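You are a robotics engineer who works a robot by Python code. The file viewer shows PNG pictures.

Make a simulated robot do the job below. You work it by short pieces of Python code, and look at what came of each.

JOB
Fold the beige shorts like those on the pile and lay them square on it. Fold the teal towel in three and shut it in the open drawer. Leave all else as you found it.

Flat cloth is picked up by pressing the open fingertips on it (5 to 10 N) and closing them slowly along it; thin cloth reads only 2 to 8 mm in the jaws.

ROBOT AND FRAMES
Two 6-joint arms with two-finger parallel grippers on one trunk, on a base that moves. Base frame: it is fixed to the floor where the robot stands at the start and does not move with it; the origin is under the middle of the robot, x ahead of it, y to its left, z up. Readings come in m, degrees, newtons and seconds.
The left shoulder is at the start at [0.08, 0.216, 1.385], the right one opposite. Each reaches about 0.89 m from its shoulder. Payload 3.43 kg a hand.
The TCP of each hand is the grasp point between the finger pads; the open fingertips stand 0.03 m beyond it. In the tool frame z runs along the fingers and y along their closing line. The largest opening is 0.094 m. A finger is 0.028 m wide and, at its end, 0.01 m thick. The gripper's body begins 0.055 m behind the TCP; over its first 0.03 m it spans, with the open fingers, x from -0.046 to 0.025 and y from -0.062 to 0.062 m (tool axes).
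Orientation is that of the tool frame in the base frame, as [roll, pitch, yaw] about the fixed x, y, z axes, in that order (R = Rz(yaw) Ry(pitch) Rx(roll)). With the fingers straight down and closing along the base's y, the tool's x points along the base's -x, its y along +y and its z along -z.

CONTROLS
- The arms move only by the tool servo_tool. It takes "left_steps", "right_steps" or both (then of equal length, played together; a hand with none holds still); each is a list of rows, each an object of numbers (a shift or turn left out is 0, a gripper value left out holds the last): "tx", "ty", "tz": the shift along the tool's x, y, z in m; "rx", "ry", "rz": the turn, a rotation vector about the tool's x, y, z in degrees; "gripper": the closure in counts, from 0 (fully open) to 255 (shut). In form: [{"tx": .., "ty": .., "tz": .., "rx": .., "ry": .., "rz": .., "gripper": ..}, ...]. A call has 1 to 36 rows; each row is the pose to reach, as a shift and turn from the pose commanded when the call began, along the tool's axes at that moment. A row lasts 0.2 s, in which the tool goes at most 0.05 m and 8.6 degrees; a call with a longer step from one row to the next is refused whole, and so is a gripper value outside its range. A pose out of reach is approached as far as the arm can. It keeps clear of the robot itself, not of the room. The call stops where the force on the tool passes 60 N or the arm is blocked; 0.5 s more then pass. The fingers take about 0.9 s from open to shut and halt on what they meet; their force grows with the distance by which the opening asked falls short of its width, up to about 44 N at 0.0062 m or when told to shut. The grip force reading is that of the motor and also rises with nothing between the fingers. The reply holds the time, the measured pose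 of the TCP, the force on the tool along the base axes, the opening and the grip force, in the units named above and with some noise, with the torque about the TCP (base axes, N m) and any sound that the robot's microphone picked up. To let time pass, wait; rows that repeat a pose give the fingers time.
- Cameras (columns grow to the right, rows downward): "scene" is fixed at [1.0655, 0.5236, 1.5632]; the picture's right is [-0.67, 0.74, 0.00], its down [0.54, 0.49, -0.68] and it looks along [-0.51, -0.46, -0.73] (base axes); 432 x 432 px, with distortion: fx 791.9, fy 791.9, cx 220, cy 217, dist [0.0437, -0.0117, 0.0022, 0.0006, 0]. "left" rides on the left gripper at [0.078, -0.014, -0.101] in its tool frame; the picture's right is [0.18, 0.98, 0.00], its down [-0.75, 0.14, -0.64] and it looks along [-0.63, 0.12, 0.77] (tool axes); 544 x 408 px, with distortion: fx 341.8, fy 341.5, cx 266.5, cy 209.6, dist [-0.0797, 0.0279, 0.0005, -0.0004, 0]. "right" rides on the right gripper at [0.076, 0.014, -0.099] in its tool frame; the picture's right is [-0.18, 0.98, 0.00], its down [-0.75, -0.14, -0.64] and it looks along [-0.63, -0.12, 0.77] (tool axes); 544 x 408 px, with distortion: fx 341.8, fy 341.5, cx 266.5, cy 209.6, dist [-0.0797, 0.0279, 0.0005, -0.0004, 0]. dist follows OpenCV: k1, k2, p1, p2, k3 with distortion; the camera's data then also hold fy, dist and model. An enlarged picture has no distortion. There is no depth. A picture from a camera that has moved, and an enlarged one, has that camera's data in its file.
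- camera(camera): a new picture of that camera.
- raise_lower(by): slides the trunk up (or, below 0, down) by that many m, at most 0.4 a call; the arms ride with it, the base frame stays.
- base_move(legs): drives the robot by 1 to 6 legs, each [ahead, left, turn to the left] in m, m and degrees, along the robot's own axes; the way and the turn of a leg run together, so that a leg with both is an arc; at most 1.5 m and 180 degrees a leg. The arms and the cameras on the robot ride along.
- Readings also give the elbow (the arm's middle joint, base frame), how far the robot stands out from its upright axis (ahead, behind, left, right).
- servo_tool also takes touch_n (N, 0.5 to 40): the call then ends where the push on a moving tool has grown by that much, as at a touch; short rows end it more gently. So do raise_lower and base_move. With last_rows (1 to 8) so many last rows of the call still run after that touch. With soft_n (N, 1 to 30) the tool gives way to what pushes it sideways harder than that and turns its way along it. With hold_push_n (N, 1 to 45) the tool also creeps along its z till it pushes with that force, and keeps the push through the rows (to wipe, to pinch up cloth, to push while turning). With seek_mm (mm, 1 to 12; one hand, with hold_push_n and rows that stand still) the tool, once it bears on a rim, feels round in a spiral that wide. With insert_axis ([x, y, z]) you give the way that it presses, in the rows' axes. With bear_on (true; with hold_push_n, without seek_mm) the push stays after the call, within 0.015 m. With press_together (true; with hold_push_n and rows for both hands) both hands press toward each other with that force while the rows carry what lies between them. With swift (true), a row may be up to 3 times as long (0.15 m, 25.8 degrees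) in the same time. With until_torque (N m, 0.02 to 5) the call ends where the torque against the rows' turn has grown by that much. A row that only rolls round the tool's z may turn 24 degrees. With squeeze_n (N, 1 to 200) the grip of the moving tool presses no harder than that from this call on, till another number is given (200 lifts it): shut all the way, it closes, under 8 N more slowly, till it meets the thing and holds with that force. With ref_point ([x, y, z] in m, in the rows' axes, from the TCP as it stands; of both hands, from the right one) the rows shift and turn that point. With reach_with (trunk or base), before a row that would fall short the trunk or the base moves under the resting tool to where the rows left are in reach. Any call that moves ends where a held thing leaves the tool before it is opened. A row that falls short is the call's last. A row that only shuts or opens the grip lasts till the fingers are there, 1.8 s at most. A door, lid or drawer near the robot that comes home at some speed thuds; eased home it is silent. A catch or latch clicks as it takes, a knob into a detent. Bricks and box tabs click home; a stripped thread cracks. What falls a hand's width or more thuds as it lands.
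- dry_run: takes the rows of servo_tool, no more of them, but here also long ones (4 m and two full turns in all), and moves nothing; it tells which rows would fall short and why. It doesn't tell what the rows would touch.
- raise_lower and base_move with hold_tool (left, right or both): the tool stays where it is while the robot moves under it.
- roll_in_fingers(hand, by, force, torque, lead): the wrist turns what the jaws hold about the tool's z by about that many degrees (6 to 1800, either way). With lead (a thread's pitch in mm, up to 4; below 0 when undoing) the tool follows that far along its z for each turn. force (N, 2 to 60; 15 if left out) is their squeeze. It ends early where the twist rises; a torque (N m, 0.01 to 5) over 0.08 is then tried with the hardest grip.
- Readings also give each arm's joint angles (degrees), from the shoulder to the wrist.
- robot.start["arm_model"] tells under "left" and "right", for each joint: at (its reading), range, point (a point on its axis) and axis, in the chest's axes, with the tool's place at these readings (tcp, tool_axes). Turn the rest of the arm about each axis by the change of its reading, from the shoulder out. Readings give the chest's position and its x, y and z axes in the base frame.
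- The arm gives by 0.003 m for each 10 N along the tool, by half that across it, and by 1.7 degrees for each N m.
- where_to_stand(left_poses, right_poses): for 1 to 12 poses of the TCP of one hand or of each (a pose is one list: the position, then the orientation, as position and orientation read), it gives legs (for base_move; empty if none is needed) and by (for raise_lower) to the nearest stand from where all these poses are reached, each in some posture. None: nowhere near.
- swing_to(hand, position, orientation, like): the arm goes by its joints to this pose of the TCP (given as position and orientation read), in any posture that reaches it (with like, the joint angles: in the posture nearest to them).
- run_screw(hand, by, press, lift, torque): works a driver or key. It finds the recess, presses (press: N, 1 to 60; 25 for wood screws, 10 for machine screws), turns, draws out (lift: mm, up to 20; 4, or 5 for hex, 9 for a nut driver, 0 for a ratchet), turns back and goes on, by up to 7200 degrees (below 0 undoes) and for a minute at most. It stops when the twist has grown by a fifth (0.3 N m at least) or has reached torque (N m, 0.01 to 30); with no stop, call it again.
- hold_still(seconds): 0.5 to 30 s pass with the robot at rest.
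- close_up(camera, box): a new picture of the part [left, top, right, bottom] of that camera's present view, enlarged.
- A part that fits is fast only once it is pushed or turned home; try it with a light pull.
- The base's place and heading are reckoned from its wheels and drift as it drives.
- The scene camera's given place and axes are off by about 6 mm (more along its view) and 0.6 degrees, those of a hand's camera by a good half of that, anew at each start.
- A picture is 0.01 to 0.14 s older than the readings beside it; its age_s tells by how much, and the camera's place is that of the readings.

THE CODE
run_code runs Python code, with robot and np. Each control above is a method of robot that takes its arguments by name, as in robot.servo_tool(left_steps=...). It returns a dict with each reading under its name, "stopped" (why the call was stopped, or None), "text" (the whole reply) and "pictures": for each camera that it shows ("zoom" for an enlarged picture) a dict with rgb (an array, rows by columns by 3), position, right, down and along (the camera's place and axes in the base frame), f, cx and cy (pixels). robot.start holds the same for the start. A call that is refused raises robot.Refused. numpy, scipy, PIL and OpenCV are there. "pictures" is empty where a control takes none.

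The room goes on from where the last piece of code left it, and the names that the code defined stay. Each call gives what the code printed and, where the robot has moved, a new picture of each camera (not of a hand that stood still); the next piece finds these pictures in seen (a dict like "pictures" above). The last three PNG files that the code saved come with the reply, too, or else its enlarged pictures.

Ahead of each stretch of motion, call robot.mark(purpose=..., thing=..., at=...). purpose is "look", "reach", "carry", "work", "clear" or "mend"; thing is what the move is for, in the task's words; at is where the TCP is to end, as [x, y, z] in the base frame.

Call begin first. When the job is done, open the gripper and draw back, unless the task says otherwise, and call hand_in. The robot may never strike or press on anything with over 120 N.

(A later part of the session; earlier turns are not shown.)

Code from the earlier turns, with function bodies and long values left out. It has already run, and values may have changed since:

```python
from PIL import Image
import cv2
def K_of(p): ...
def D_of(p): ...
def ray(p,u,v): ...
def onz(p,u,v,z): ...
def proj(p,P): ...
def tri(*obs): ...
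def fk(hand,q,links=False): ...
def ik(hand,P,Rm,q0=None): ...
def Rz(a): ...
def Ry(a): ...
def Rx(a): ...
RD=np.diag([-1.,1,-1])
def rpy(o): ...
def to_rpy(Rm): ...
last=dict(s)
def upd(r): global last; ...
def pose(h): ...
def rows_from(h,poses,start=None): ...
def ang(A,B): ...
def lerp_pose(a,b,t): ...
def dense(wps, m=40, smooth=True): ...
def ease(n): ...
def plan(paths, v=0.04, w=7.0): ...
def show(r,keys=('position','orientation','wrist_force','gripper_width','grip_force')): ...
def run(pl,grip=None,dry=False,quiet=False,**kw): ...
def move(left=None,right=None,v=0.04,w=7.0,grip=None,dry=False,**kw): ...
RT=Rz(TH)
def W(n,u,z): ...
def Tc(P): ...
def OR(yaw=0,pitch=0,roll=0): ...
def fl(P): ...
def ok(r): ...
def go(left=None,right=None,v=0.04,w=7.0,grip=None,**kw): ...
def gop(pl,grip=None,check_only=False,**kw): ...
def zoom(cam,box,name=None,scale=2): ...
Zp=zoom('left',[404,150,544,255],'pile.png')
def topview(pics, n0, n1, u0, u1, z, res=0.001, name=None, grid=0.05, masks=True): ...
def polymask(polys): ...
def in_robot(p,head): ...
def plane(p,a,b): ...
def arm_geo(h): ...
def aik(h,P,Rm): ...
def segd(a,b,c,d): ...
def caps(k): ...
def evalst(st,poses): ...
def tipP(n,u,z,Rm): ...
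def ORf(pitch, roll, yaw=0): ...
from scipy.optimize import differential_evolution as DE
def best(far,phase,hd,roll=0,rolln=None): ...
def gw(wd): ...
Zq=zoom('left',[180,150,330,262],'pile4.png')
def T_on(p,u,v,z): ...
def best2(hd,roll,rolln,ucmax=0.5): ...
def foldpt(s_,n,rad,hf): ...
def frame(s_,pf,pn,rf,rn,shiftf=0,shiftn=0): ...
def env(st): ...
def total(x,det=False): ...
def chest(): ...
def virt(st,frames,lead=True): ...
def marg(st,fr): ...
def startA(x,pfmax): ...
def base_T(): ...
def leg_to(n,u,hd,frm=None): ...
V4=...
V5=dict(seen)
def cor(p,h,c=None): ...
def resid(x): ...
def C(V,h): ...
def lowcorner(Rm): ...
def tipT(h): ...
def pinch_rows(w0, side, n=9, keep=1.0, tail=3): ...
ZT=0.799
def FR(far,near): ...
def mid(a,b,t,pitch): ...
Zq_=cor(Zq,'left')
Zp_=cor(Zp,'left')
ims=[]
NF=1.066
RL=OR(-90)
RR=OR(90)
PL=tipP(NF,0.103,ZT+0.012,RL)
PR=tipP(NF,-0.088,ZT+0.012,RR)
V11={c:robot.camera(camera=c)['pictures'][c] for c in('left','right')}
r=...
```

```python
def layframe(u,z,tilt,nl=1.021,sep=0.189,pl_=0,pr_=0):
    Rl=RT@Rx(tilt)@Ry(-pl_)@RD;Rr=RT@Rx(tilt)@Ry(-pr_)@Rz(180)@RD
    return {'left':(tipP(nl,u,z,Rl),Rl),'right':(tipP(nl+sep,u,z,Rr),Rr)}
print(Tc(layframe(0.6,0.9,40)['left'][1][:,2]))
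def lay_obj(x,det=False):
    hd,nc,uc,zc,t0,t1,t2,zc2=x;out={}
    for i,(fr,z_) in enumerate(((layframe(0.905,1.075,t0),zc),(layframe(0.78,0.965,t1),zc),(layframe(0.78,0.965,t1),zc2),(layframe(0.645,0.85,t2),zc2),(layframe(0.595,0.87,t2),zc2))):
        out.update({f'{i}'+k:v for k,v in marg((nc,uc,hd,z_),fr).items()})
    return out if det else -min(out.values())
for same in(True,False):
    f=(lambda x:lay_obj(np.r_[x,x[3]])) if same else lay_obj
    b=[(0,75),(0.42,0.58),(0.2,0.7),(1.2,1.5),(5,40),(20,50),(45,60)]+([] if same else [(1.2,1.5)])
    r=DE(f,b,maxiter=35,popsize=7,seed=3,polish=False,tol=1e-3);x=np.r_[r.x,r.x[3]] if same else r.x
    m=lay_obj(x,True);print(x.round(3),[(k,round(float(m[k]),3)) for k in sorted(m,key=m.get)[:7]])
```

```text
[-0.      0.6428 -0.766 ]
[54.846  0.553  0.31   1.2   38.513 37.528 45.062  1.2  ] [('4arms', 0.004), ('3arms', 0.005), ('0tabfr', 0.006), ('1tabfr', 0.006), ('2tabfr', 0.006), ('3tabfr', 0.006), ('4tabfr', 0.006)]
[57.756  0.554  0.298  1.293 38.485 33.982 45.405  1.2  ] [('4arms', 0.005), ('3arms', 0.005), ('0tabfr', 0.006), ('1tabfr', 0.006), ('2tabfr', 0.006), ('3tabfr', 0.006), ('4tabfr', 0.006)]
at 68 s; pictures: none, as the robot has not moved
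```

```python
def scan(st,frs,zs=None):
    out=[]
    for i,f in enumerate(frs):
        m=marg(st if zs is None else (*st[:3],zs[i]),f);out.append([(k,round(float(m[k]),3)) for k in sorted(m,key=m.get)[:3]])
    return out
frs=[layframe(0.905,1.075,30),layframe(0.78,0.965,35),layframe(0.645,0.85,48),layframe(0.595,0.87,48)]
for st in[(0.54,0.31,55,1.25),(0.54,0.36,50,1.28),(0.54,0.40,45,1.3),(0.54,0.33,65,1.25),(0.54,0.45,35,1.3),(0.55,0.5,15,1.3)]:
    print(st,virt(st,frs))
    for l in scan(st,frs): print('     ',l)
m,ks=evalst((0.553,0.31,54.8,1.2),layframe(0.645,0.85,45))
print(np.array([[segd(a,b,c,d)-r-r2 for a,b,r in caps(ks['left'])] for c,d,r2 in caps(ks['right'])]).round(3))
```

```text
(0.54, 0.31, 55, 1.25) left hand would fall short: row 4, 5 (row 4: the arm would meet the robot's body; short by 0.035 m and 2.0 degrees; no clear posture reaches the last pose from here; it does with the base -0.071 m ahead and -0.071 to the left; it does with the tool turned by [-29.0, 8.0, 0.0] degrees about the base axes; with reach_with the robot looks for a place from which the rows are in reach)
right hand would fall short: row 2 (row 2: the arm is stretched; short by 0.018 m and 5.0 degrees; another posture of the arm reaches the last pose; with reach_with the robot looks for a place from which the rows are in reach)
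      [('rightreach', -0.046), ('leftreach', -0.002), ('tabfr', 0.019)]
      [('tabfr', 0.019), ('arms', 0.032), ('leftq5', 0.05)]
      [('arms', -0.013), ('tabfr', 0.019), ('leftreach', 0.034)]
      [('arms', -0.018), ('tabfr', 0.019), ('leftreach', 0.04)]
(0.54, 0.36, 50, 1.28) left hand would fall short: row 4, 5 (row 4: the arm would meet the robot's body; short by 0.03 m and 2.0 degrees; no clear posture reaches the last pose from here; it does with the base -0.071 m ahead and -0.071 to the left and the trunk moved by -0.15; it does with the tool turned by [-29.0, 6.0, 0.0] degrees about the base axes; with reach_with the robot looks for a place from which the rows are in reach)
      [('rightreach', -0.006), ('tabfr', 0.019), ('leftq5', 0.031)]
      [('tabfr', 0.019), ('arms', 0.026), ('leftq5', 0.035)]
      [('arms', -0.026), ('tabfr', 0.019), ('leftreach', 0.031)]
      [('arms', -0.033), ('tabfr', 0.019), ('leftreach', 0.029)]
(0.54, 0.4, 45, 1.3) left hand would fall short: row 4, 5 (row 4: the arm would meet the robot's body; short by 0.022 m and 2.0 degrees; no clear posture reaches the last pose from here; it does with the base -0.071 m ahead and -0.071 to the left and the trunk moved by -0.15; with reach_with the robot looks for a place from which the rows are in reach)
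      [('leftq5', 0.011), ('rightreach', 0.015), ('tabfr', 0.021)]
      [('arms', 0.019), ('tabfr', 0.021), ('leftq5', 0.024)]
      [('arms', -0.036), ('tabfr', 0.021), ('leftreach', 0.028)]
      [('arms', -0.045), ('leftreach', 0.021), ('tabfr', 0.021)]
(0.54, 0.33, 65, 1.25) left hand would fall short: row 2, 3, 4, 5 (row 2: the arm is stretched; short by 0.032 m and 4.0 degrees; no clear posture reaches the last pose from here; it does with the base -0.141 m ahead and -0.141 to the left and the trunk moved by -0.15; with reach_with the robot looks for a place from which the rows are in reach)
      [('leftreach', -0.063), ('tabfr', 0.023), ('arms', 0.043)]
      [('leftreach', 0.018), ('tabfr', 0.023), ('arms', 0.031)]
      [('arms', -0.024), ('leftreach', -0.023), ('tabfr', 0.023)]
      [('arms', -0.026), ('leftreach', -0.016), ('tabfr', 0.023)]
(0.54, 0.45, 35, 1.3) left hand would fall short: row 2, 3, 4, 5 (row 2: joint 5 at its end (1 is at the shoulder); short by 0.186 m and 28.0 degrees; no clear posture reaches the last pose from here; it does with the base 0.0 m ahead and -0.2 to the left; with reach_with the robot looks for a place from which the rows are in reach)
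      [('leftq5', -0.021), ('rightreach', 0.009), ('tabfr', 0.029)]
      [('leftq5', -0.002), ('arms', 0.012), ('tabfr', 0.029)]
      [('arms', -0.043), ('tabfr', 0.029), ('leftq5', 0.033)]
      [('arms', -0.054), ('leftq5', 0.022), ('tabfr', 0.029)]
(0.55, 0.5, 15, 1.3) left hand would fall short: row 2, 3, 4, 5 (row 2: joint 5 at its end (1 is at the shoulder); short by 0.177 m and 26.0 degrees; no clear posture reaches the last pose from here; it does with the base -0.071 m ahead and -0.071 to the left; with reach_with the robot looks for a place from which the rows are in reach)
right hand would fall short: row 2, 3 (row 2: the arm is stretched; short by 0.034 m and 10.0 degrees; another posture of the arm reaches the last pose; with reach_with the robot looks for a place from which the rows are in reach)
      [('rightreach', -0.068), ('leftq5', -0.062), ('arms', 0.023)]
      [('leftq5', -0.038), ('arms', 0.0), ('tabfr', 0.05)]
      [('arms', -0.046), ('leftq5', -0.01), ('tabfr', 0.05)]
      [('arms', -0.062), ('leftq5', -0.021), ('tabfr', 0.05)]
[[0.138 0.054 0.087 0.109 0.132 0.152]
 [0.183 0.005 0.009 0.059 0.089 0.089]
 [0.398 0.089 0.093 0.106 0.116 0.116]
 [0.416 0.137 0.106 0.119 0.129 0.129]
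 [0.427 0.147 0.116 0.129 0.139 0.139]
 [0.427 0.147 0.116 0.129 0.139 0.139]]
at 68 s; pictures: scene
```

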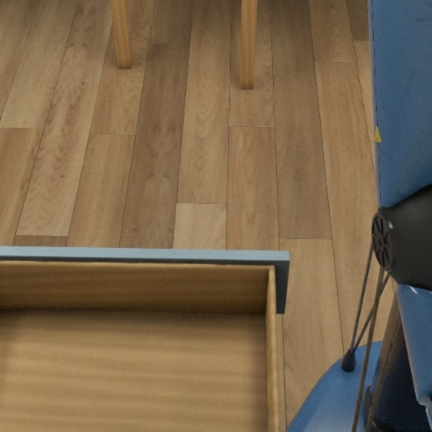

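```python
def lay2(x,det=False):
    hd,nc,uc,zc,t0,t1,t2,pl_,pr_=x;out={}
    frs=[layframe(0.895,1.075,t0,pl_=pl_,pr_=pr_),layframe(0.78,0.965,t1,pl_=pl_,pr_=pr_),layframe(0.645,0.845,t2,pl_=pl_,pr_=pr_),layframe(0.61,0.88,t2,pl_=pl_,pr_=pr_)]
    for i,fr in enumerate(frs):
        mm=marg((nc,uc,hd,zc),fr)
        for k in mm:
            if k.startswith('tab'): mm[k]+=0.015
        out.update({f'{i}'+k:v for k,v in mm.items()})
    return (out,frs) if det else -min(out.values())
for tmin,pm in((25,0.1),(25,10),(30,15)):
    b=[(0,75),(0.42,0.58),(0.2,0.7),(1.2,1.5),(5,40),(15,50),(tmin,50),(0,pm),(-pm,pm)]
    r=DE(lay2,b,maxiter=45,popsize=7,seed=3,polish=False,tol=1e-3);x=r.x
    m,frs=lay2(x,True);print(x.round(3),[(k,round(float(m[k]),3)) for k in sorted(m,key=m.get)[:7]]);print('   ',virt((x[1],x[2],x[0],x[3]),frs))
```

```text
[57.023  0.555  0.291  1.201 39.975 27.62  31.575  0.064 -0.064] [('2arms', 0.019), ('0tabfr', 0.02), ('1tabfr', 0.02), ('2tabfr', 0.02), ('3tabfr', 0.02), ('3leftq5', 0.02), ('3rightq5', 0.021)]
    left hand would fall short: row 5 (row 5: the arm would meet the robot's body; short by 0.02 m and 0.0 degrees; no clear posture reaches the last pose from here; it does with the base -0.071 m ahead and -0.071 to the left; it does with the tool turned by [-14.0, 5.0, 0.0] degrees about the base axes; with reach_with the robot looks for a place from which the rows are in reach)
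[59.512  0.542  0.296  1.225 38.592 39.05  31.639  9.752  1.185] [('3rightq5', 0.031), ('2arms', 0.032), ('0rightreach', 0.032), ('0tabfr', 0.033), ('1tabfr', 0.033), ('2tabfr', 0.033), ('3tabfr', 0.033)]
    left hand would fall short: row 5 (row 5: the arm would meet the robot's body; short by 0.026 m and 0.0 degrees; no clear posture reaches the last pose from here; it does with the base -0.071 m ahead and -0.071 to the left; it does with the tool turned by [-13.0, 7.0, -2.0] degrees about the base axes; with reach_with the robot looks for a place from which the rows are in reach)
[59.772  0.538  0.296  1.222 38.018 39.658 32.731 14.505  3.874] [('3arms', 0.037), ('0tabfr', 0.037), ('1tabfr', 0.037), ('2tabfr', 0.037), ('3tabfr', 0.037), ('3rightq5', 0.038), ('2arms', 0.038)]
    left hand would fall short: row 5 (row 5: the arm would meet the robot's body; short by 0.025 m and 0.0 degrees; no clear posture reaches the last pose from here; it does with the base -0.071 m ahead and -0.071 to the left; it does with the tool turned by [-13.0, 7.0, -3.0] degrees about the base axes; with reach_with the robot looks for a place from which the rows are in reach)
at 68 s; pictures: scene
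```

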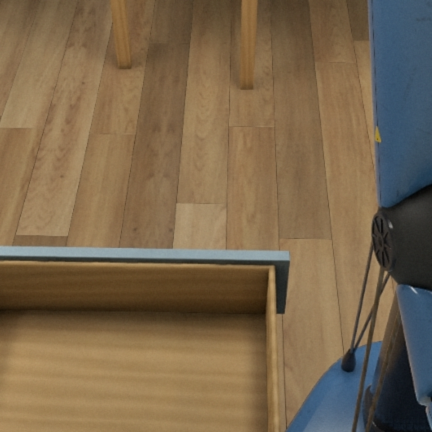

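```python
def liftframe(n,z,p):
    out={}
    for h,u,yaw in(('left',0.102,-90),('right',-0.088,90)):
        Rm=RT@Ry(-p)@Rz(yaw)@RD;out[h]=(tipP(n,u,z,Rm),Rm)
    return out
fs=[liftframe(1.067,0.90,0),liftframe(1.075,1.0,8),liftframe(1.10,1.095,22)]
robot.mark(purpose='carry',thing='beige shorts, onto the pile',at=fl(W(1.02,0.63,0.87)))
r=go(left=[f['left'] for f in fs],right=[f['right'] for f in fs],v=0.025)
print(tipT('left'),tipT('right'))
```

```text
t 71.5 stopped: None
  left position=[0.7621, 0.7844, 1.1177] orientation=[158.4, -0.2, 130.3] wrist_force=[1.5, -2.4, -0.9] gripper_width=0.0078 grip_force=29.0
  right position=[0.8855, 0.6423, 1.1182] orientation=[-158.4, -0.4, -49.8] wrist_force=[-0.3, -2.8, -2.0] gripper_width=0.0078 grip_force=35.2
  | left joints allow a turn about the tool's z of: [90.0, -240.0]
  | right joints allow a turn about the tool's z of: [250.0, -90.0]
  | robot x, y, heading: [0.3833, 0.3709, 38.5]
  | chest position: [0.383, 0.3692, 1.4795]
[1.1    0.1016 1.0898 1.0898] [ 1.1015 -0.0869  1.0903  1.0902]
at 71 s; pictures: scene, right, left
```

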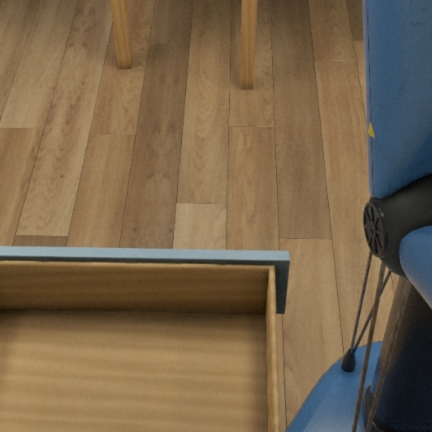

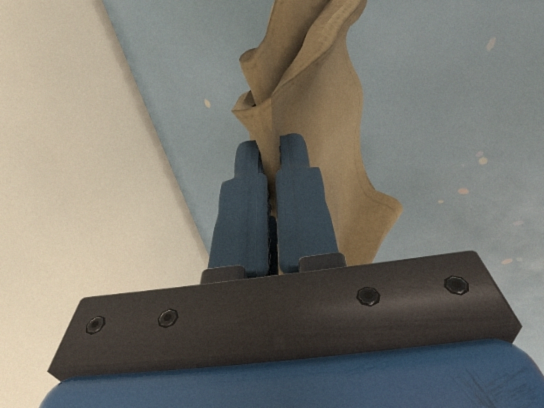

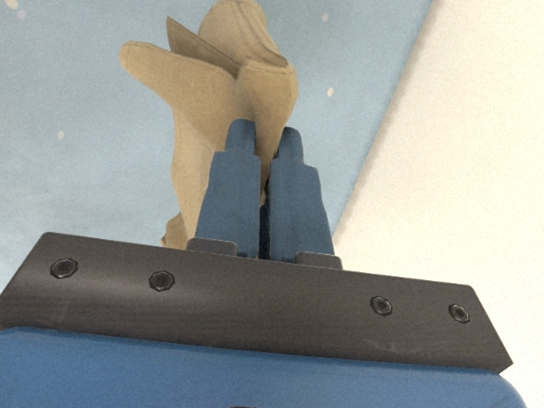

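```python
V12=dict(seen)
_=zoom('left',[90,0,330,180],'a.png');_=zoom('right',[190,0,450,195],'b.png')
for nm,uv in dict(outer=(122,52),inner=(168,18),waist=(235,3),hemfar=(163,243)).items():
    o,d=ray(C(V12,'left'),*uv);print(nm,[Tc(o+d*(z-o[2])/d[2]).round(3) for z in(0.87,0.92,0.95)])
for nm,uv in dict(inner_corner=(403,208),hem=(365,3),w=(242,60)).items():
    o,d=ray(C(V12,'right'),*uv);print(nm,[Tc(o+d*(z-o[2])/d[2]).round(3) for z in(0.87,0.92,0.95)])
X,e=tri((C(V12,'left'),122,52),(C(V12,'right'),403,208));print(Tc(X),e)
X,e=tri((C(V12,'left'),163,243),(C(V12,'right'),365,3));print(Tc(X),e)
```

```text
outer [array([1.052, 0.074, 0.87 ]), array([1.051, 0.089, 0.92 ]), array([1.05 , 0.099, 0.95 ])]
inner [array([1.092, 0.105, 0.87 ]), array([1.085, 0.116, 0.92 ]), array([1.08 , 0.123, 0.95 ])]
waist [array([1.152, 0.124, 0.87 ]), array([1.136, 0.132, 0.92 ]), array([1.126, 0.137, 0.95 ])]
hemfar [array([ 1.086, -0.18 ,  0.87 ]), array([ 1.08 , -0.127,  0.92 ]), array([ 1.076, -0.095,  0.95 ])]
inner_corner [array([1.051, 0.12 , 0.87 ]), array([1.049, 0.078, 0.92 ]), array([1.049, 0.053, 0.95 ])]
hem [array([ 1.094, -0.109,  0.87 ]), array([ 1.086, -0.118,  0.92 ]), array([ 1.082, -0.123,  0.95 ])]
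w [array([ 1.225, -0.068,  0.87 ]), array([ 1.198, -0.083,  0.92 ]), array([ 1.182, -0.092,  0.95 ])]
[1.0503 0.0863 0.9102] [0.0007289647227281047, 0.0007289647227283044]
[ 1.0819 -0.1193  0.9276] [0.003145063634374763, 0.0031450636343746475]
at 75 s; pictures: a.png, b.png
```

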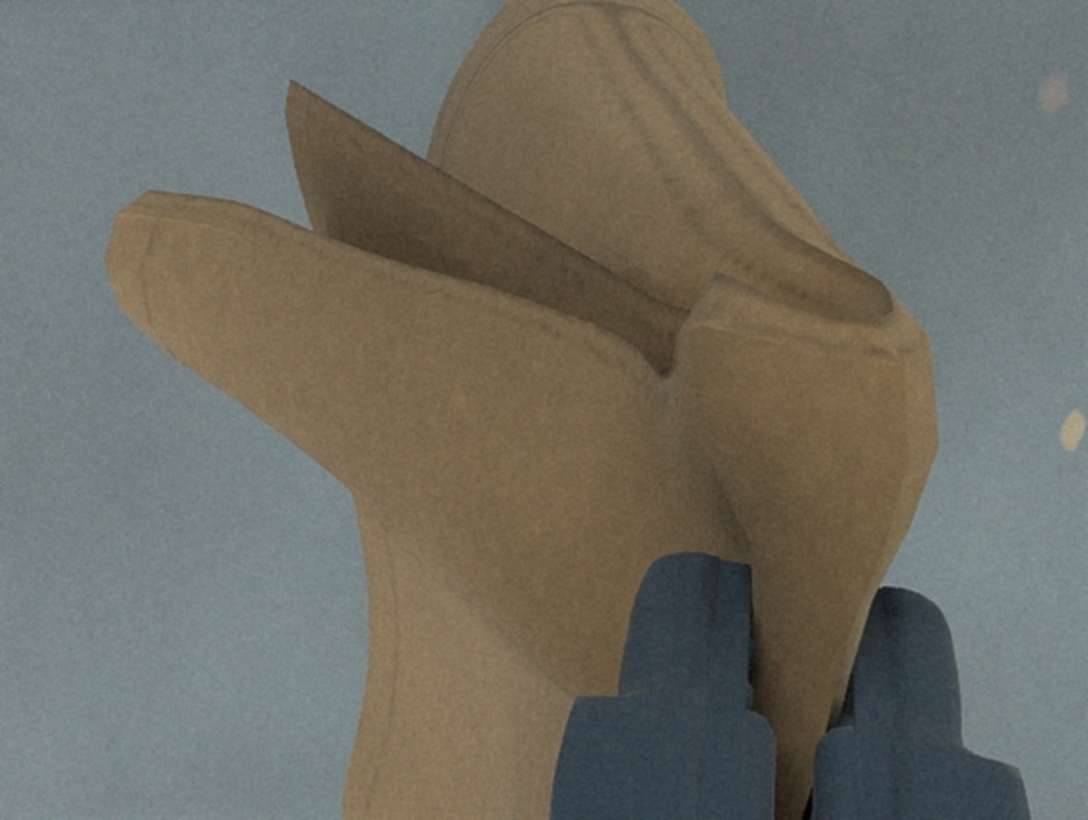

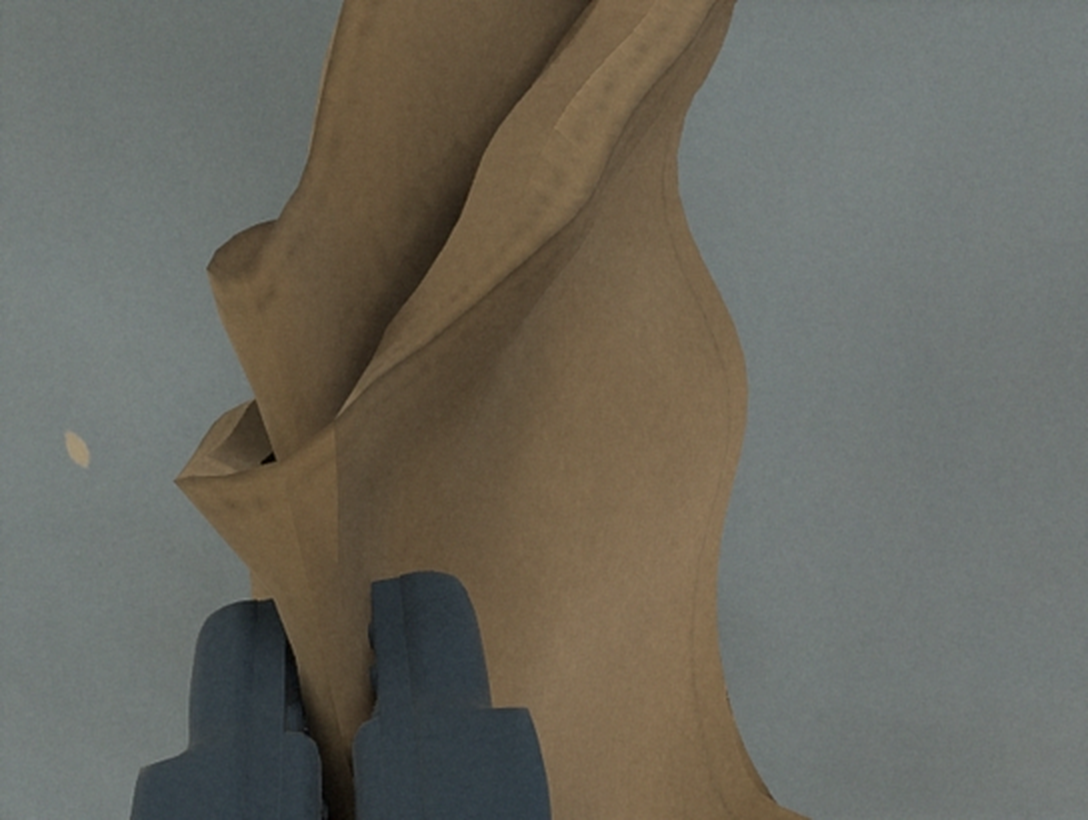

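```python
st_lay=(0.54,0.315,59,1.225)
path=[(0.905,1.075,36),(0.897,1.03,36),(0.878,0.995,36),(0.785,0.982,36),(0.725,0.943,35),(0.685,0.903,34),(0.655,0.865,33),(0.648,0.845,32)]
frs=[layframe(*p,pl_=8) for p in path]
print(virt(st_lay,frs))
print(virt((0.54,0.315,59,1.48),frs[:1]),virt((0.54,0.315,59,1.48),[layframe(0.86,1.095,30,pl_=6)]))
m1=(0.505,0.175,28)
r=upd(robot.base_move(legs=[leg_to(*m1),leg_to(0.54,0.32,60.5,frm=m1)]));show(r);print(base_T(),tipT('left'),tipT('right'))
```

```text
every row is in reach
left hand would fall short: row 2 (row 2: the arm is stretched; short by 0.003 m and 0.0 degrees; the last pose is in reach with the trunk moved by -0.2 m; with reach_with the robot looks for a place from which the rows are in reach)
right hand would fall short: row 2 (row 2: the arm is stretched; short by 0.014 m and 5.0 degrees; the last pose is in reach with the trunk moved by -0.05 m; with reach_with the robot looks for a place from which the rows are in reach) every row is in reach
t 78.6 stopped: None
  left position=[0.0227, 1.1223, 1.117] orientation=[158.0, -0.1, -168.7] wrist_force=[2.2, 1.1, -0.4] gripper_width=0.0075 grip_force=27.5
  right position=[0.2073, 1.1623, 1.1181] orientation=[-158.5, -0.3, 11.6] wrist_force=[0.6, -0.2, -1.3] gripper_width=0.0075 grip_force=33.9
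  | robot x, y, heading: [0.2059, 0.5876, 100.1]
  | chest position: [0.2038, 0.5908, 1.4795]
(np.float64(0.5381832615158624), np.float64(0.31309319223539345), 59.599999999999994) [0.7516 0.8485 1.0892 1.0892] [0.9179 0.7587 1.0902 1.0901]
at 79 s; pictures: scene, right, left
```

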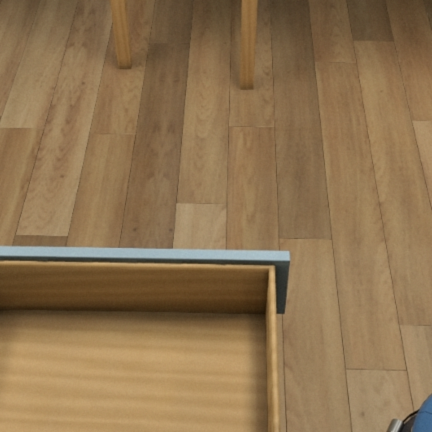

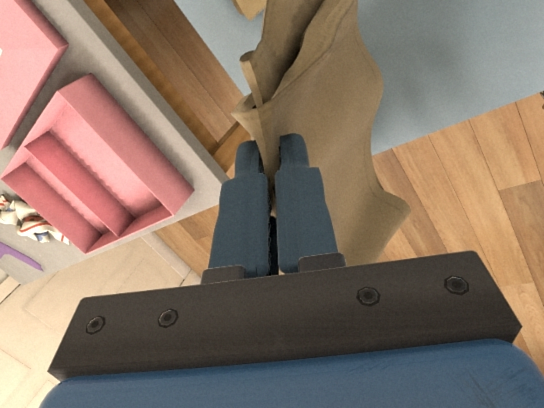

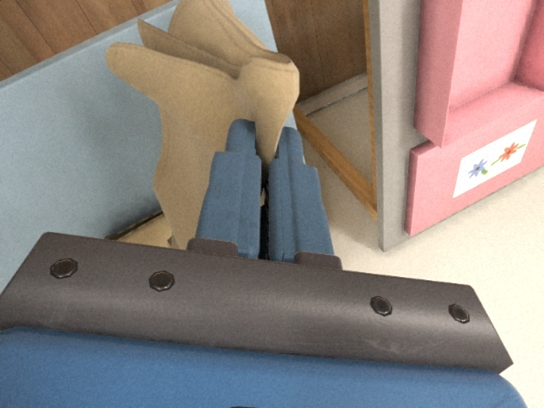

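```python
f=layframe(0.855,1.10,31,pl_=6)
r=go(left=f['left'],right=f['right'],v=0.025,w=5)
if r is not None and not r['stopped']:
    r=upd(robot.raise_lower(by=1.235-last['chest position'][2],hold_tool='both'));show(r);print(tipT('left'),tipT('right'))
```

```text
t 85.4 stopped: None
  left position=[0.2307, 1.2988, 1.1259] orientation=[148.8, 5.0, -142.7] wrist_force=[1.4, 1.4, -1.6] gripper_width=0.0072 grip_force=26.8
  right position=[0.3764, 1.4234, 1.1267] orientation=[-149.0, 0.2, 40.5] wrist_force=[-0.9, -2.1, 0.4] gripper_width=0.0072 grip_force=34.0
  | left joints allow a turn about the tool's z of: [150.0, -190.0]
  | right joints allow a turn about the tool's z of: [300.0, -30.0]
  | robot x, y, heading: [0.2061, 0.5874, 100.1]
  | chest position: [0.2058, 0.5898, 1.4795]
t 89.5 stopped: None
  left position=[0.2303, 1.2991, 1.127] orientation=[148.9, 5.1, -142.8] wrist_force=[1.1, 1.6, -0.1] gripper_width=0.0072 grip_force=27.4
  right position=[0.3762, 1.4238, 1.1271] orientation=[-149.0, 0.2, 40.4] wrist_force=[0.5, -1.5, -0.8] gripper_width=0.0072 grip_force=33.4
  | robot x, y, heading: [0.2061, 0.5874, 100.1]
  | chest position: [0.2057, 0.5899, 1.2349]
[1.022  0.8536 1.1014 1.1002] [1.2107 0.8538 1.1014 1.1013]
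at 90 s; pictures: scene, right, left
```

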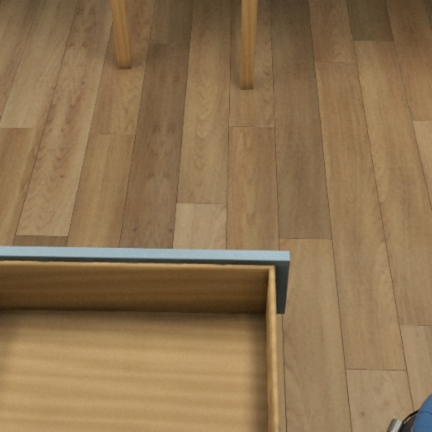

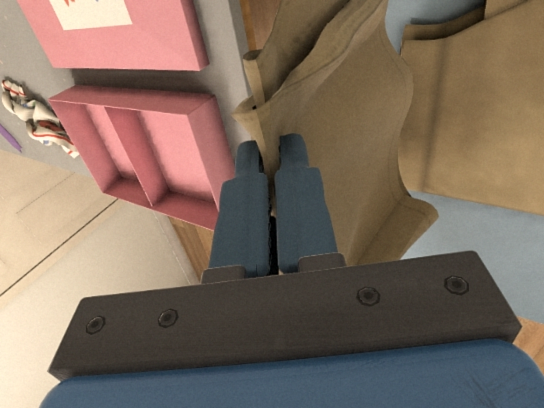

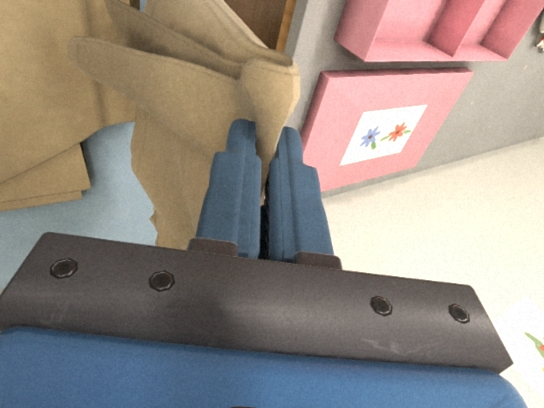

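```python
V13=dict(seen);ims=[]
for h in('left','right'):
    topview([(C(V13,h),None)],0.9,1.36,0.6,1.02,0.823,res=0.0007,name='a.png');ims.append(np.array(Image.open('a.png')))
Image.fromarray(np.hstack(ims)).save('top.png')
print('waist corner',T_on(C(V13,'right'),404,39,0.823),'near edge',T_on(C(V13,'right'),425,193,0.82),T_on(C(V13,'right'),543,215,0.82),'band',T_on(C(V13,'right'),437,100,0.823))
print('L: waist corner',T_on(C(V13,'left'),135,122,0.823),'hem corner',T_on(C(V13,'left'),91,187,0.815))
print('flare',Tc(tri((C(V13,'left'),69,43),(C(V13,'right'),438,213))[0]))
```

```text
waist corner [1.1831 0.8631 0.823 ] near edge [0.9852 0.8249 0.82  ] [0.9842 0.6907 0.82  ] band [1.1185 0.8244 0.823 ]
L: waist corner [1.1822 0.8581 0.823 ] hem corner [1.2797 0.7921 0.815 ]
flare [1.0435 0.7971 0.9221]
at 90 s; pictures: a.png, top.png
```

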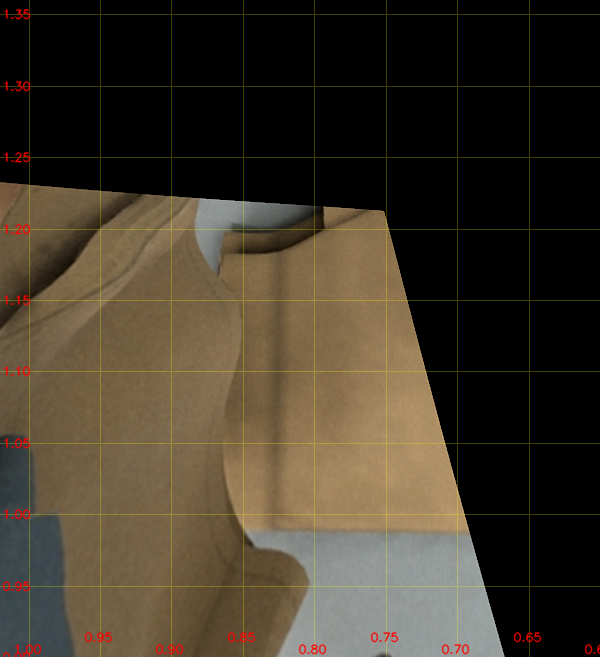

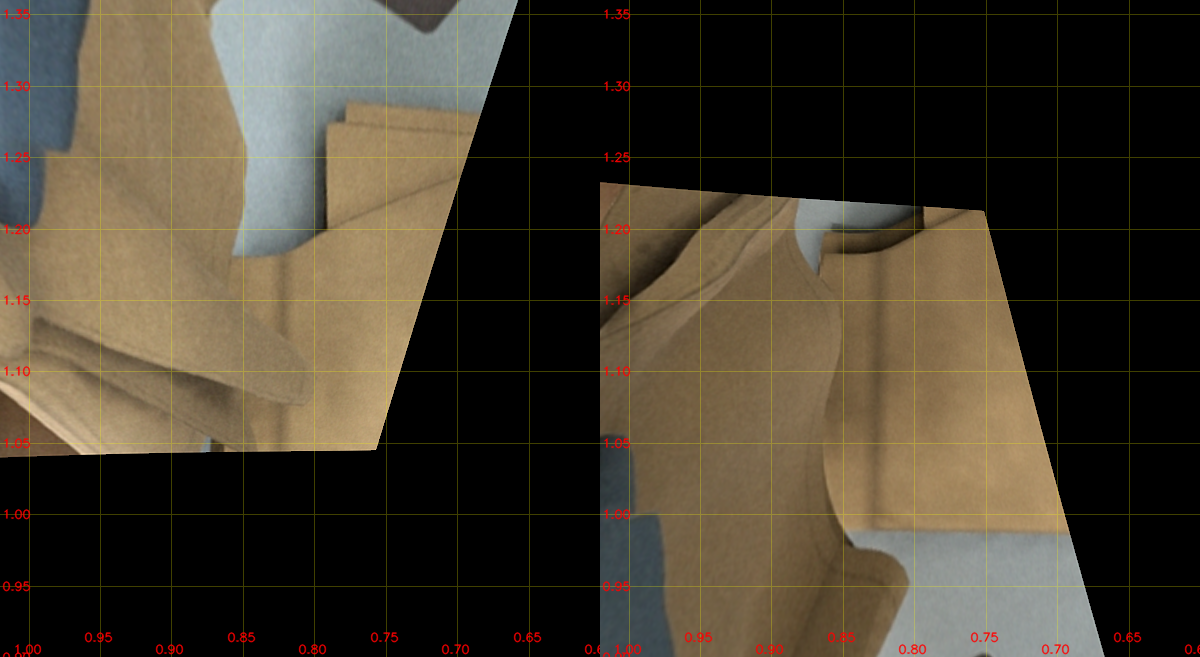

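```python
NL=1.031
path=[(0.89,1.06,36),(0.888,1.015,36),(0.868,0.985,36),(0.775,0.978,36)]
frs=[layframe(*p,nl=NL,pl_=7) for p in path]
r=go(left=[f['left'] for f in frs],right=[f['right'] for f in frs],v=0.02,w=5)
print(tipT('left'),tipT('right'))
```

```text
t 93.0 stopped: None
  left position=[0.2895, 1.2433, 1.0016] orientation=[143.7, 5.8, -143.4] wrist_force=[2.0, 2.2, -1.4] gripper_width=0.0072 grip_force=27.0
  right position=[0.4362, 1.3683, 1.0012] orientation=[-144.0, -0.2, 40.5] wrist_force=[0.8, -0.2, 1.0] gripper_width=0.0072 grip_force=33.5
  | left joints allow a turn about the tool's z of: [140.0, -190.0]
  | right joints allow a turn about the tool's z of: [300.0, -40.0]
  | robot x, y, heading: [0.206, 0.5875, 100.1]
  | chest position: [0.2058, 0.5895, 1.235]
[1.0312 0.775  0.9775 0.9761] [1.2204 0.7748 0.9769 0.9769]
at 93 s; pictures: scene, right, left
```

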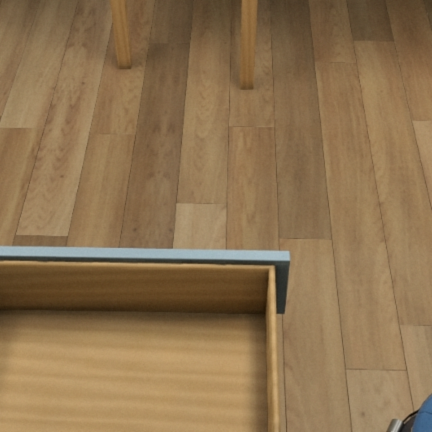

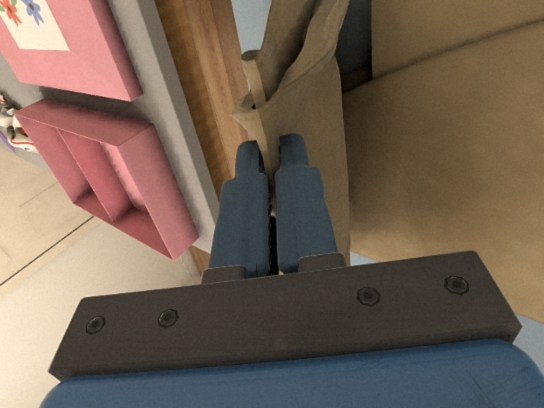

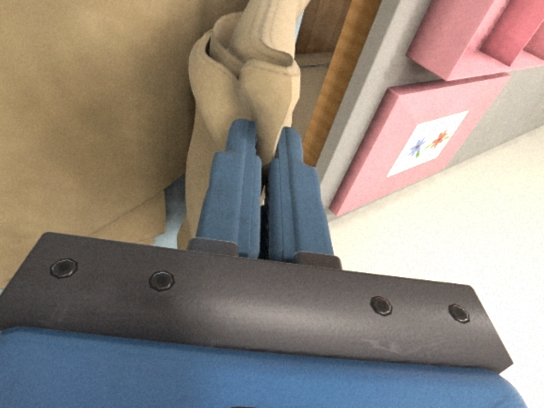

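```python
V14=dict(seen)
_=zoom('left',[140,0,340,150],'a.png');_=zoom('right',[220,0,420,150],'b.png')
print('pile hem',T_on(C(V14,'left'),165,190,0.818),T_on(C(V14,'right'),372,79,0.818),'near edge',T_on(C(V14,'right'),355,252,0.82),T_on(C(V14,'right'),540,322,0.82))
```

```text
pile hem [1.2069 0.7935 0.818 ] [1.1974 0.7953 0.818 ] near edge [0.9851 0.8135 0.82  ] [0.9776 0.6209 0.82  ]
at 93 s; pictures: a.png, b.png
```

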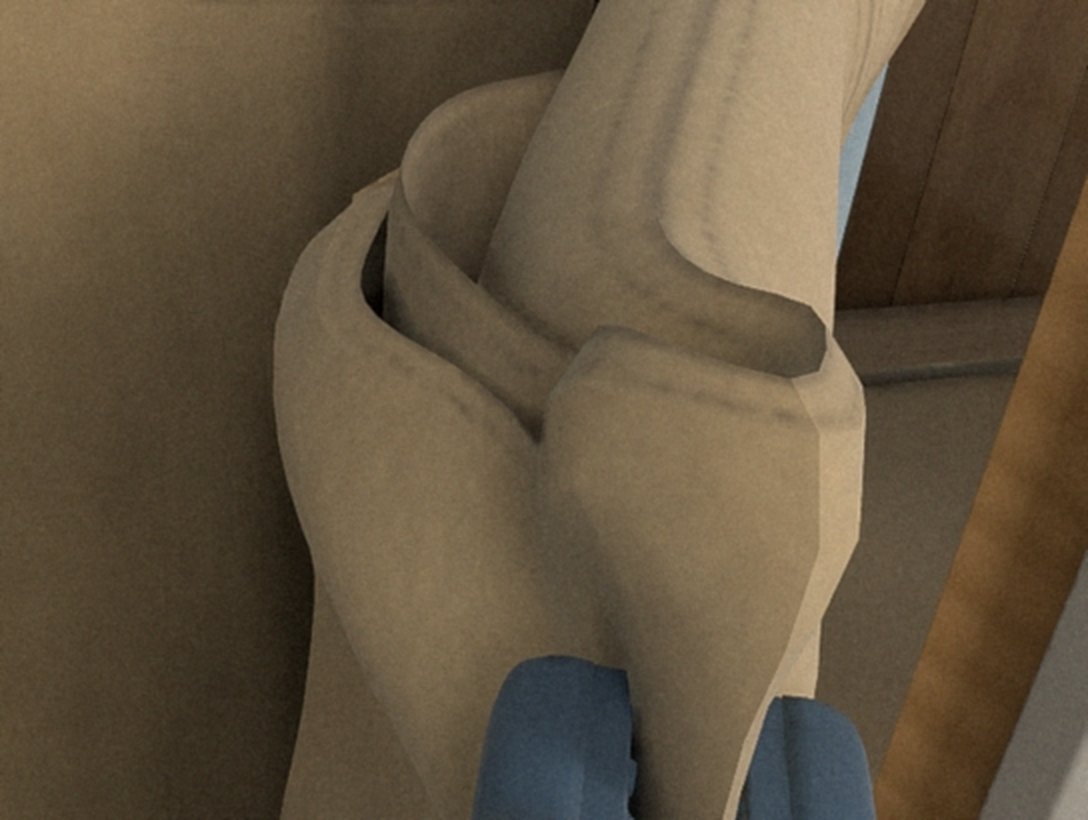

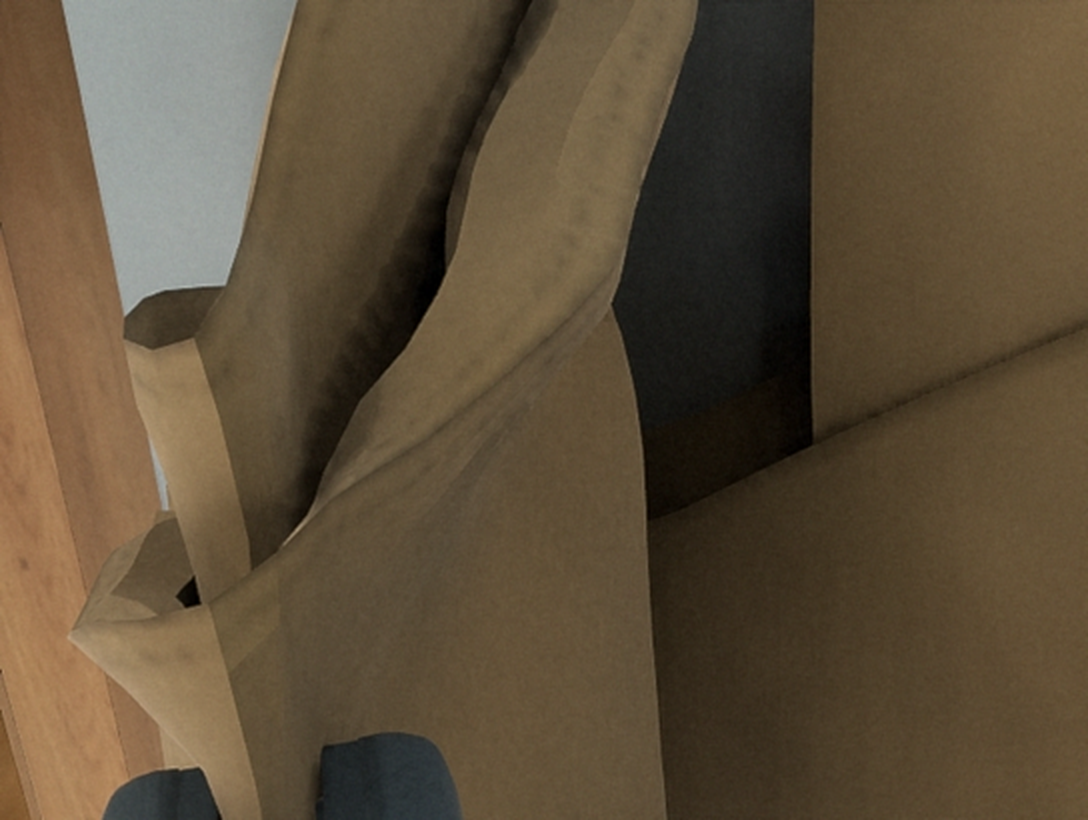

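```python
path=[(0.714,0.943,35),(0.674,0.903,35),(0.644,0.866,35),(0.634,0.846,35)]
frs=[layframe(*p,nl=NL-0.002,pl_=8) for p in path]
r=go(left=[f['left'] for f in frs],right=[f['right'] for f in frs],v=0.02,w=5)
print(tipT('left'),tipT('right'))
```

```text
NOT RUN 12 left hand would fall short: row 8, 9, 10, 11, 12 (row 8: the arm would meet the robot's body; short by 0.008 m and 0.0 degrees; no clear posture reaches the last pose from here; it does with the base -0.071 m ahead and -0.071 to the left; it does with the tool turned by [-24.0, -17.0, -3.0] degrees about the base axes; with reach_with the robot looks for a place from which the rows are in reach)
[1.0312 0.775  0.9775 0.9761] [1.2204 0.7748 0.9769 0.9769]
at 93 s; pictures: scene
```

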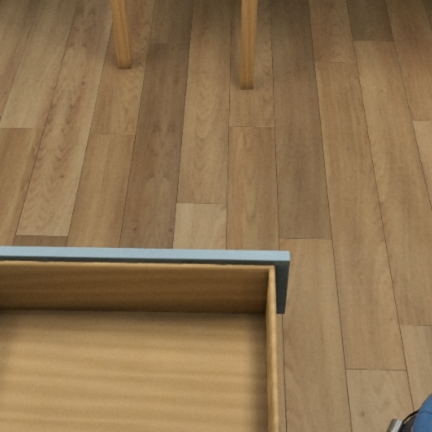

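```python
def lf(u,z,tl,tr,pl_,pr_=0,dn=0):
    a=layframe(u,z,tl,nl=NL-0.002+dn,pl_=pl_);b=layframe(u,z,tr,nl=NL-0.002,pr_=pr_);return {'left':a['left'],'right':b['right']}
for tl,tr,pl_,pr_ in[(28,28,8,0),(22,30,8,0),(22,22,8,0),(28,28,15,0),(28,35,14,-6),(20,20,12,0),(30,30,20,0)]:
    frs=[lf(0.714,0.943,(36+tl)/2,(36+tr)/2,(7+pl_)/2,pr_/2),lf(0.674,0.903,tl,tr,pl_,pr_),lf(0.644,0.866,tl,tr,pl_,pr_),lf(0.634,0.846,tl,tr,pl_,pr_),lf(0.615,0.86,tl,tr,pl_,pr_),lf(0.595,0.90,tl,tr,pl_,pr_)]
    print((tl,tr,pl_,pr_),end=' ');go(left=[f['left'] for f in frs],right=[f['right'] for f in frs],v=0.02,w=5,check_only=True)
```

```text
(28, 28, 8, 0) NOT RUN 15 left hand would fall short: row 10, 11, 12, 13, 14, 15 (row 10: the arm would meet the robot's body; short by 0.01 m and 0.0 degrees; no clear posture reaches the last pose from here; it does with the base -0.071 m ahead and -0.071 to the left; with reach_with the robot looks for a place from which the rows are in reach)
(22, 30, 8, 0) NOT RUN 15 left hand would fall short: row 12, 13, 14, 15 (row 12: the arm would meet the robot's body; short by 0.015 m and 0.0 degrees; no clear posture reaches the last pose from here; it does with the base -0.071 m ahead and -0.071 to the left; it does with the tool turned by [-24.0, -18.0, -4.0] degrees about the base axes; with reach_with the robot looks for a place from which the rows are in reach)
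(22, 22, 8, 0) NOT RUN 15 left hand would fall short: row 12, 13, 14, 15 (row 12: the arm would meet the robot's body; short by 0.014 m and 0.0 degrees; no clear posture reaches the last pose from here; it does with the base -0.071 m ahead and -0.071 to the left; it does with the tool turned by [-24.0, -18.0, -4.0] degrees about the base axes; with reach_with the robot looks for a place from which the rows are in reach)
(28, 28, 15, 0) NOT RUN 15 left hand would fall short: row 12, 13, 14, 15 (row 12: the arm would meet the robot's body; short by 0.013 m and 0.0 degrees; no clear posture reaches the last pose from here; it does with the base -0.071 m ahead and -0.071 to the left; it does with the tool turned by [-24.0, -16.0, -7.0] degrees about the base axes; with reach_with the robot looks for a place from which the rows are in reach)
(28, 35, 14, -6) NOT RUN 15 left hand would fall short: row 12, 13, 14, 15 (row 12: the arm would meet the robot's body; short by 0.013 m and 0.0 degrees; no clear posture reaches the last pose from here; it does with the base -0.071 m ahead and -0.071 to the left; it does with the tool turned by [-24.0, -16.0, -6.0] degrees about the base axes; with reach_with the robot looks for a place from which the rows are in reach)
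(20, 20, 12, 0) NOT RUN 15 left hand would fall short: row 13, 14, 15 (row 13: the arm would meet the robot's body; short by 0.006 m and 0.0 degrees; no clear posture reaches the last pose from here; it does with the base -0.071 m ahead and -0.071 to the left; it does with the tool turned by [-24.0, -17.0, -6.0] degrees about the base axes; with reach_with the robot looks for a place from which the rows are in reach)
right hand would fall short: row 15 (row 15: joint 5 at its end (1 is at the shoulder); short by 0.004 m and 0.0 degrees; the last pose is in reach with the trunk moved by 0.05 m; with reach_with the robot looks for a place from which the rows are in reach)
(30, 30, 20, 0) NOT RUN 15 left hand would fall short: row 12, 13, 14, 15 (row 12: the arm would meet the robot's body; short by 0.017 m and 0.0 degrees; no clear posture reaches the last pose from here; it does with the base -0.1 m ahead and 0.0 to the left; it does with the tool turned by [-25.0, -14.0, -9.0] degrees about the base axes; with reach_with the robot looks for a place from which the rows are in reach)
at 93 s; pictures: scene
```

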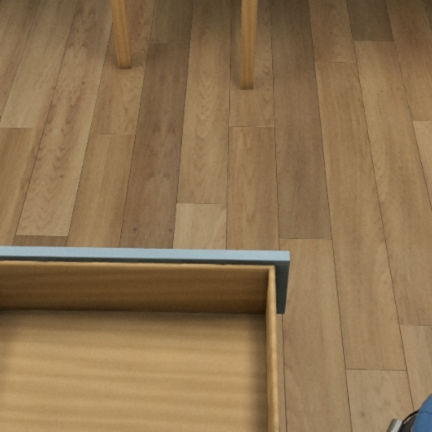

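```python
print(base_T(),tipT('left'),tipT('right'),last['left_gripper_width'],last['right_gripper_width'])
def lastfrs(tl,pl_): return [lf(0.775,0.977,36,36,7),lf(0.714,0.943,36,36,7),lf(0.674,0.903,tl,tl,pl_),lf(0.655,0.88,tl,tl,pl_),lf(0.644,0.866,tl,tl,pl_),lf(0.634,0.846,tl,tl,pl_),lf(0.622,0.852,tl,tl,pl_),lf(0.61,0.862,tl,tl,pl_),lf(0.595,0.88,tl,tl,pl_),lf(0.58,0.90,tl,tl,pl_)]
for st in[(0.54,0.23,59.6,1.235),(0.54,0.21,59.6,1.235),(0.545,0.22,63,1.235)]:
    for tl in(36,42):
        frs=lastfrs(tl,8);print(st,tl,virt(st,frs)[:260]);print('    ',scan(st,[frs[0],frs[5]]))
```

```text
(np.float64(0.5381943573075894), np.float64(0.31295220683400043), 59.599999999999994) [1.0312 0.775  0.9775 0.9761] [1.2204 0.7748 0.9769 0.9769] 0.0072 0.0072
(0.54, 0.23, 59.6, 1.235) 36 left hand would fall short: row 11 (row 11: the arm would meet the robot's body; short by 0.02 m and 0.0 degrees; no clear posture reaches the last pose from here; it does with the base -0.071 m ahead and -0.071 to the left; it does with the tool turned by [-1
     [[('tabfr', 0.02), ('leftreach', 0.048), ('arms', 0.056)], [('tabfr', 0.02), ('arms', 0.03), ('leftreach', 0.07)]]
(0.54, 0.23, 59.6, 1.235) 42 left hand would fall short: row 10, 11 (row 10: the arm would meet the robot's body; short by 0.02 m and 0.0 degrees; no clear posture reaches the last pose from here; it does with the base -0.071 m ahead and -0.071 to the left; it does with the tool turned by
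     [[('tabfr', 0.02), ('leftreach', 0.048), ('arms', 0.056)], [('tabfr', 0.02), ('arms', 0.024), ('leftreach', 0.065)]]
(0.54, 0.21, 59.6, 1.235) 36 every row is in reach
     [[('tabfr', 0.02), ('leftreach', 0.033), ('rightreach', 0.045)], [('tabfr', 0.02), ('arms', 0.033), ('leftreach', 0.064)]]
(0.54, 0.21, 59.6, 1.235) 42 left hand would fall short: row 11 (row 11: the arm would meet the robot's body; short by 0.016 m and 0.0 degrees; no clear posture reaches the last pose from here; it does with the base -0.071 m ahead and -0.071 to the left; it does with the tool turned by [-
     [[('tabfr', 0.02), ('leftreach', 0.033), ('rightreach', 0.045)], [('tabfr', 0.02), ('arms', 0.028), ('leftreach', 0.06)]]
(0.545, 0.22, 63, 1.235) 36 left hand would fall short: row 9, 10, 11 (row 9: the arm would meet the robot's body; short by 0.005 m and 0.0 degrees; no clear posture reaches the last pose from here; it does with the base -0.071 m ahead and -0.071 to the left; it does with the tool turned
     [[('tabfr', 0.016), ('leftreach', 0.024), ('arms', 0.058)], [('tabfr', 0.016), ('arms', 0.031), ('leftreach', 0.054)]]
(0.545, 0.22, 63, 1.235) 42 left hand would fall short: row 8, 9, 10, 11 (row 8: the arm would meet the robot's body; short by 0.011 m and 0.0 degrees; no clear posture reaches the last pose from here; it does with the base -0.071 m ahead and -0.071 to the left; it does with the tool tur
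     [[('tabfr', 0.016), ('leftreach', 0.024), ('arms', 0.058)], [('tabfr', 0.016), ('arms', 0.026), ('leftreach', 0.05)]]
at 93 s; pictures: scene
```

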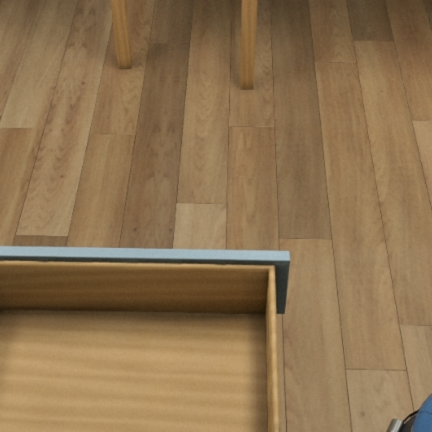

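```python
robot.mark(purpose='carry',thing='beige shorts, onto the pile',at=fl(lf(0.634,0.846,36,36,8)['left'][0]))
n0,u0,h0=base_T()
r=upd(robot.base_move(legs=[leg_to(n0,0.205,h0)],hold_tool='both'));show(r);print(base_T(),tipT('left'),tipT('right'))
if not r['stopped']:
    frs=[lf(0.714,0.943,36,36,7),lf(0.674,0.903,36,36,8),lf(0.644,0.866,36,36,8),lf(0.634,0.846,36,36,8)]
    r=go(left=[f['left'] for f in frs],right=[f['right'] for f in frs],v=0.02,w=5)
    print(tipT('left'),tipT('right'))
```

```text
t 96.5 stopped: None
  left position=[0.2872, 1.2439, 1.0012] orientation=[143.7, 5.7, -143.5] wrist_force=[2.0, -1.2, 0.1] gripper_width=0.0072 grip_force=26.6
  right position=[0.4342, 1.3683, 1.0014] orientation=[-144.1, -0.2, 40.5] wrist_force=[1.8, -1.3, 0.4] gripper_width=0.0072 grip_force=33.9
  | robot x, y, heading: [0.2697, 0.5031, 99.5]
  | chest position: [0.2728, 0.5077, 1.235]
(np.float64(0.5318188020372437), np.float64(0.20740410265872508), 59.0) [1.0299 0.7769 0.9771 0.9758] [1.2189 0.7761 0.9771 0.9771]
t 99.3 stopped: None
  left position=[0.3786, 1.1341, 0.8718] orientation=[143.4, 6.6, -144.1] wrist_force=[2.1, 0.2, 2.0] gripper_width=0.0075 grip_force=27.1
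  right position=[0.5254, 1.2595, 0.8717] orientation=[-143.8, -0.2, 40.5] wrist_force=[1.3, -0.6, 3.3] gripper_width=0.0075 grip_force=33.6
  | left joints allow a turn about the tool's z of: [150.0, -180.0]
  | right joints allow a turn about the tool's z of: [310.0, -30.0]
  | robot x, y, heading: [0.2697, 0.5032, 99.6]
  | chest position: [0.2723, 0.5067, 1.2352]
[1.0286 0.6341 0.8479 0.8463] [1.2176 0.6342 0.8475 0.8474]
at 99 s; pictures: scene, right, left
```

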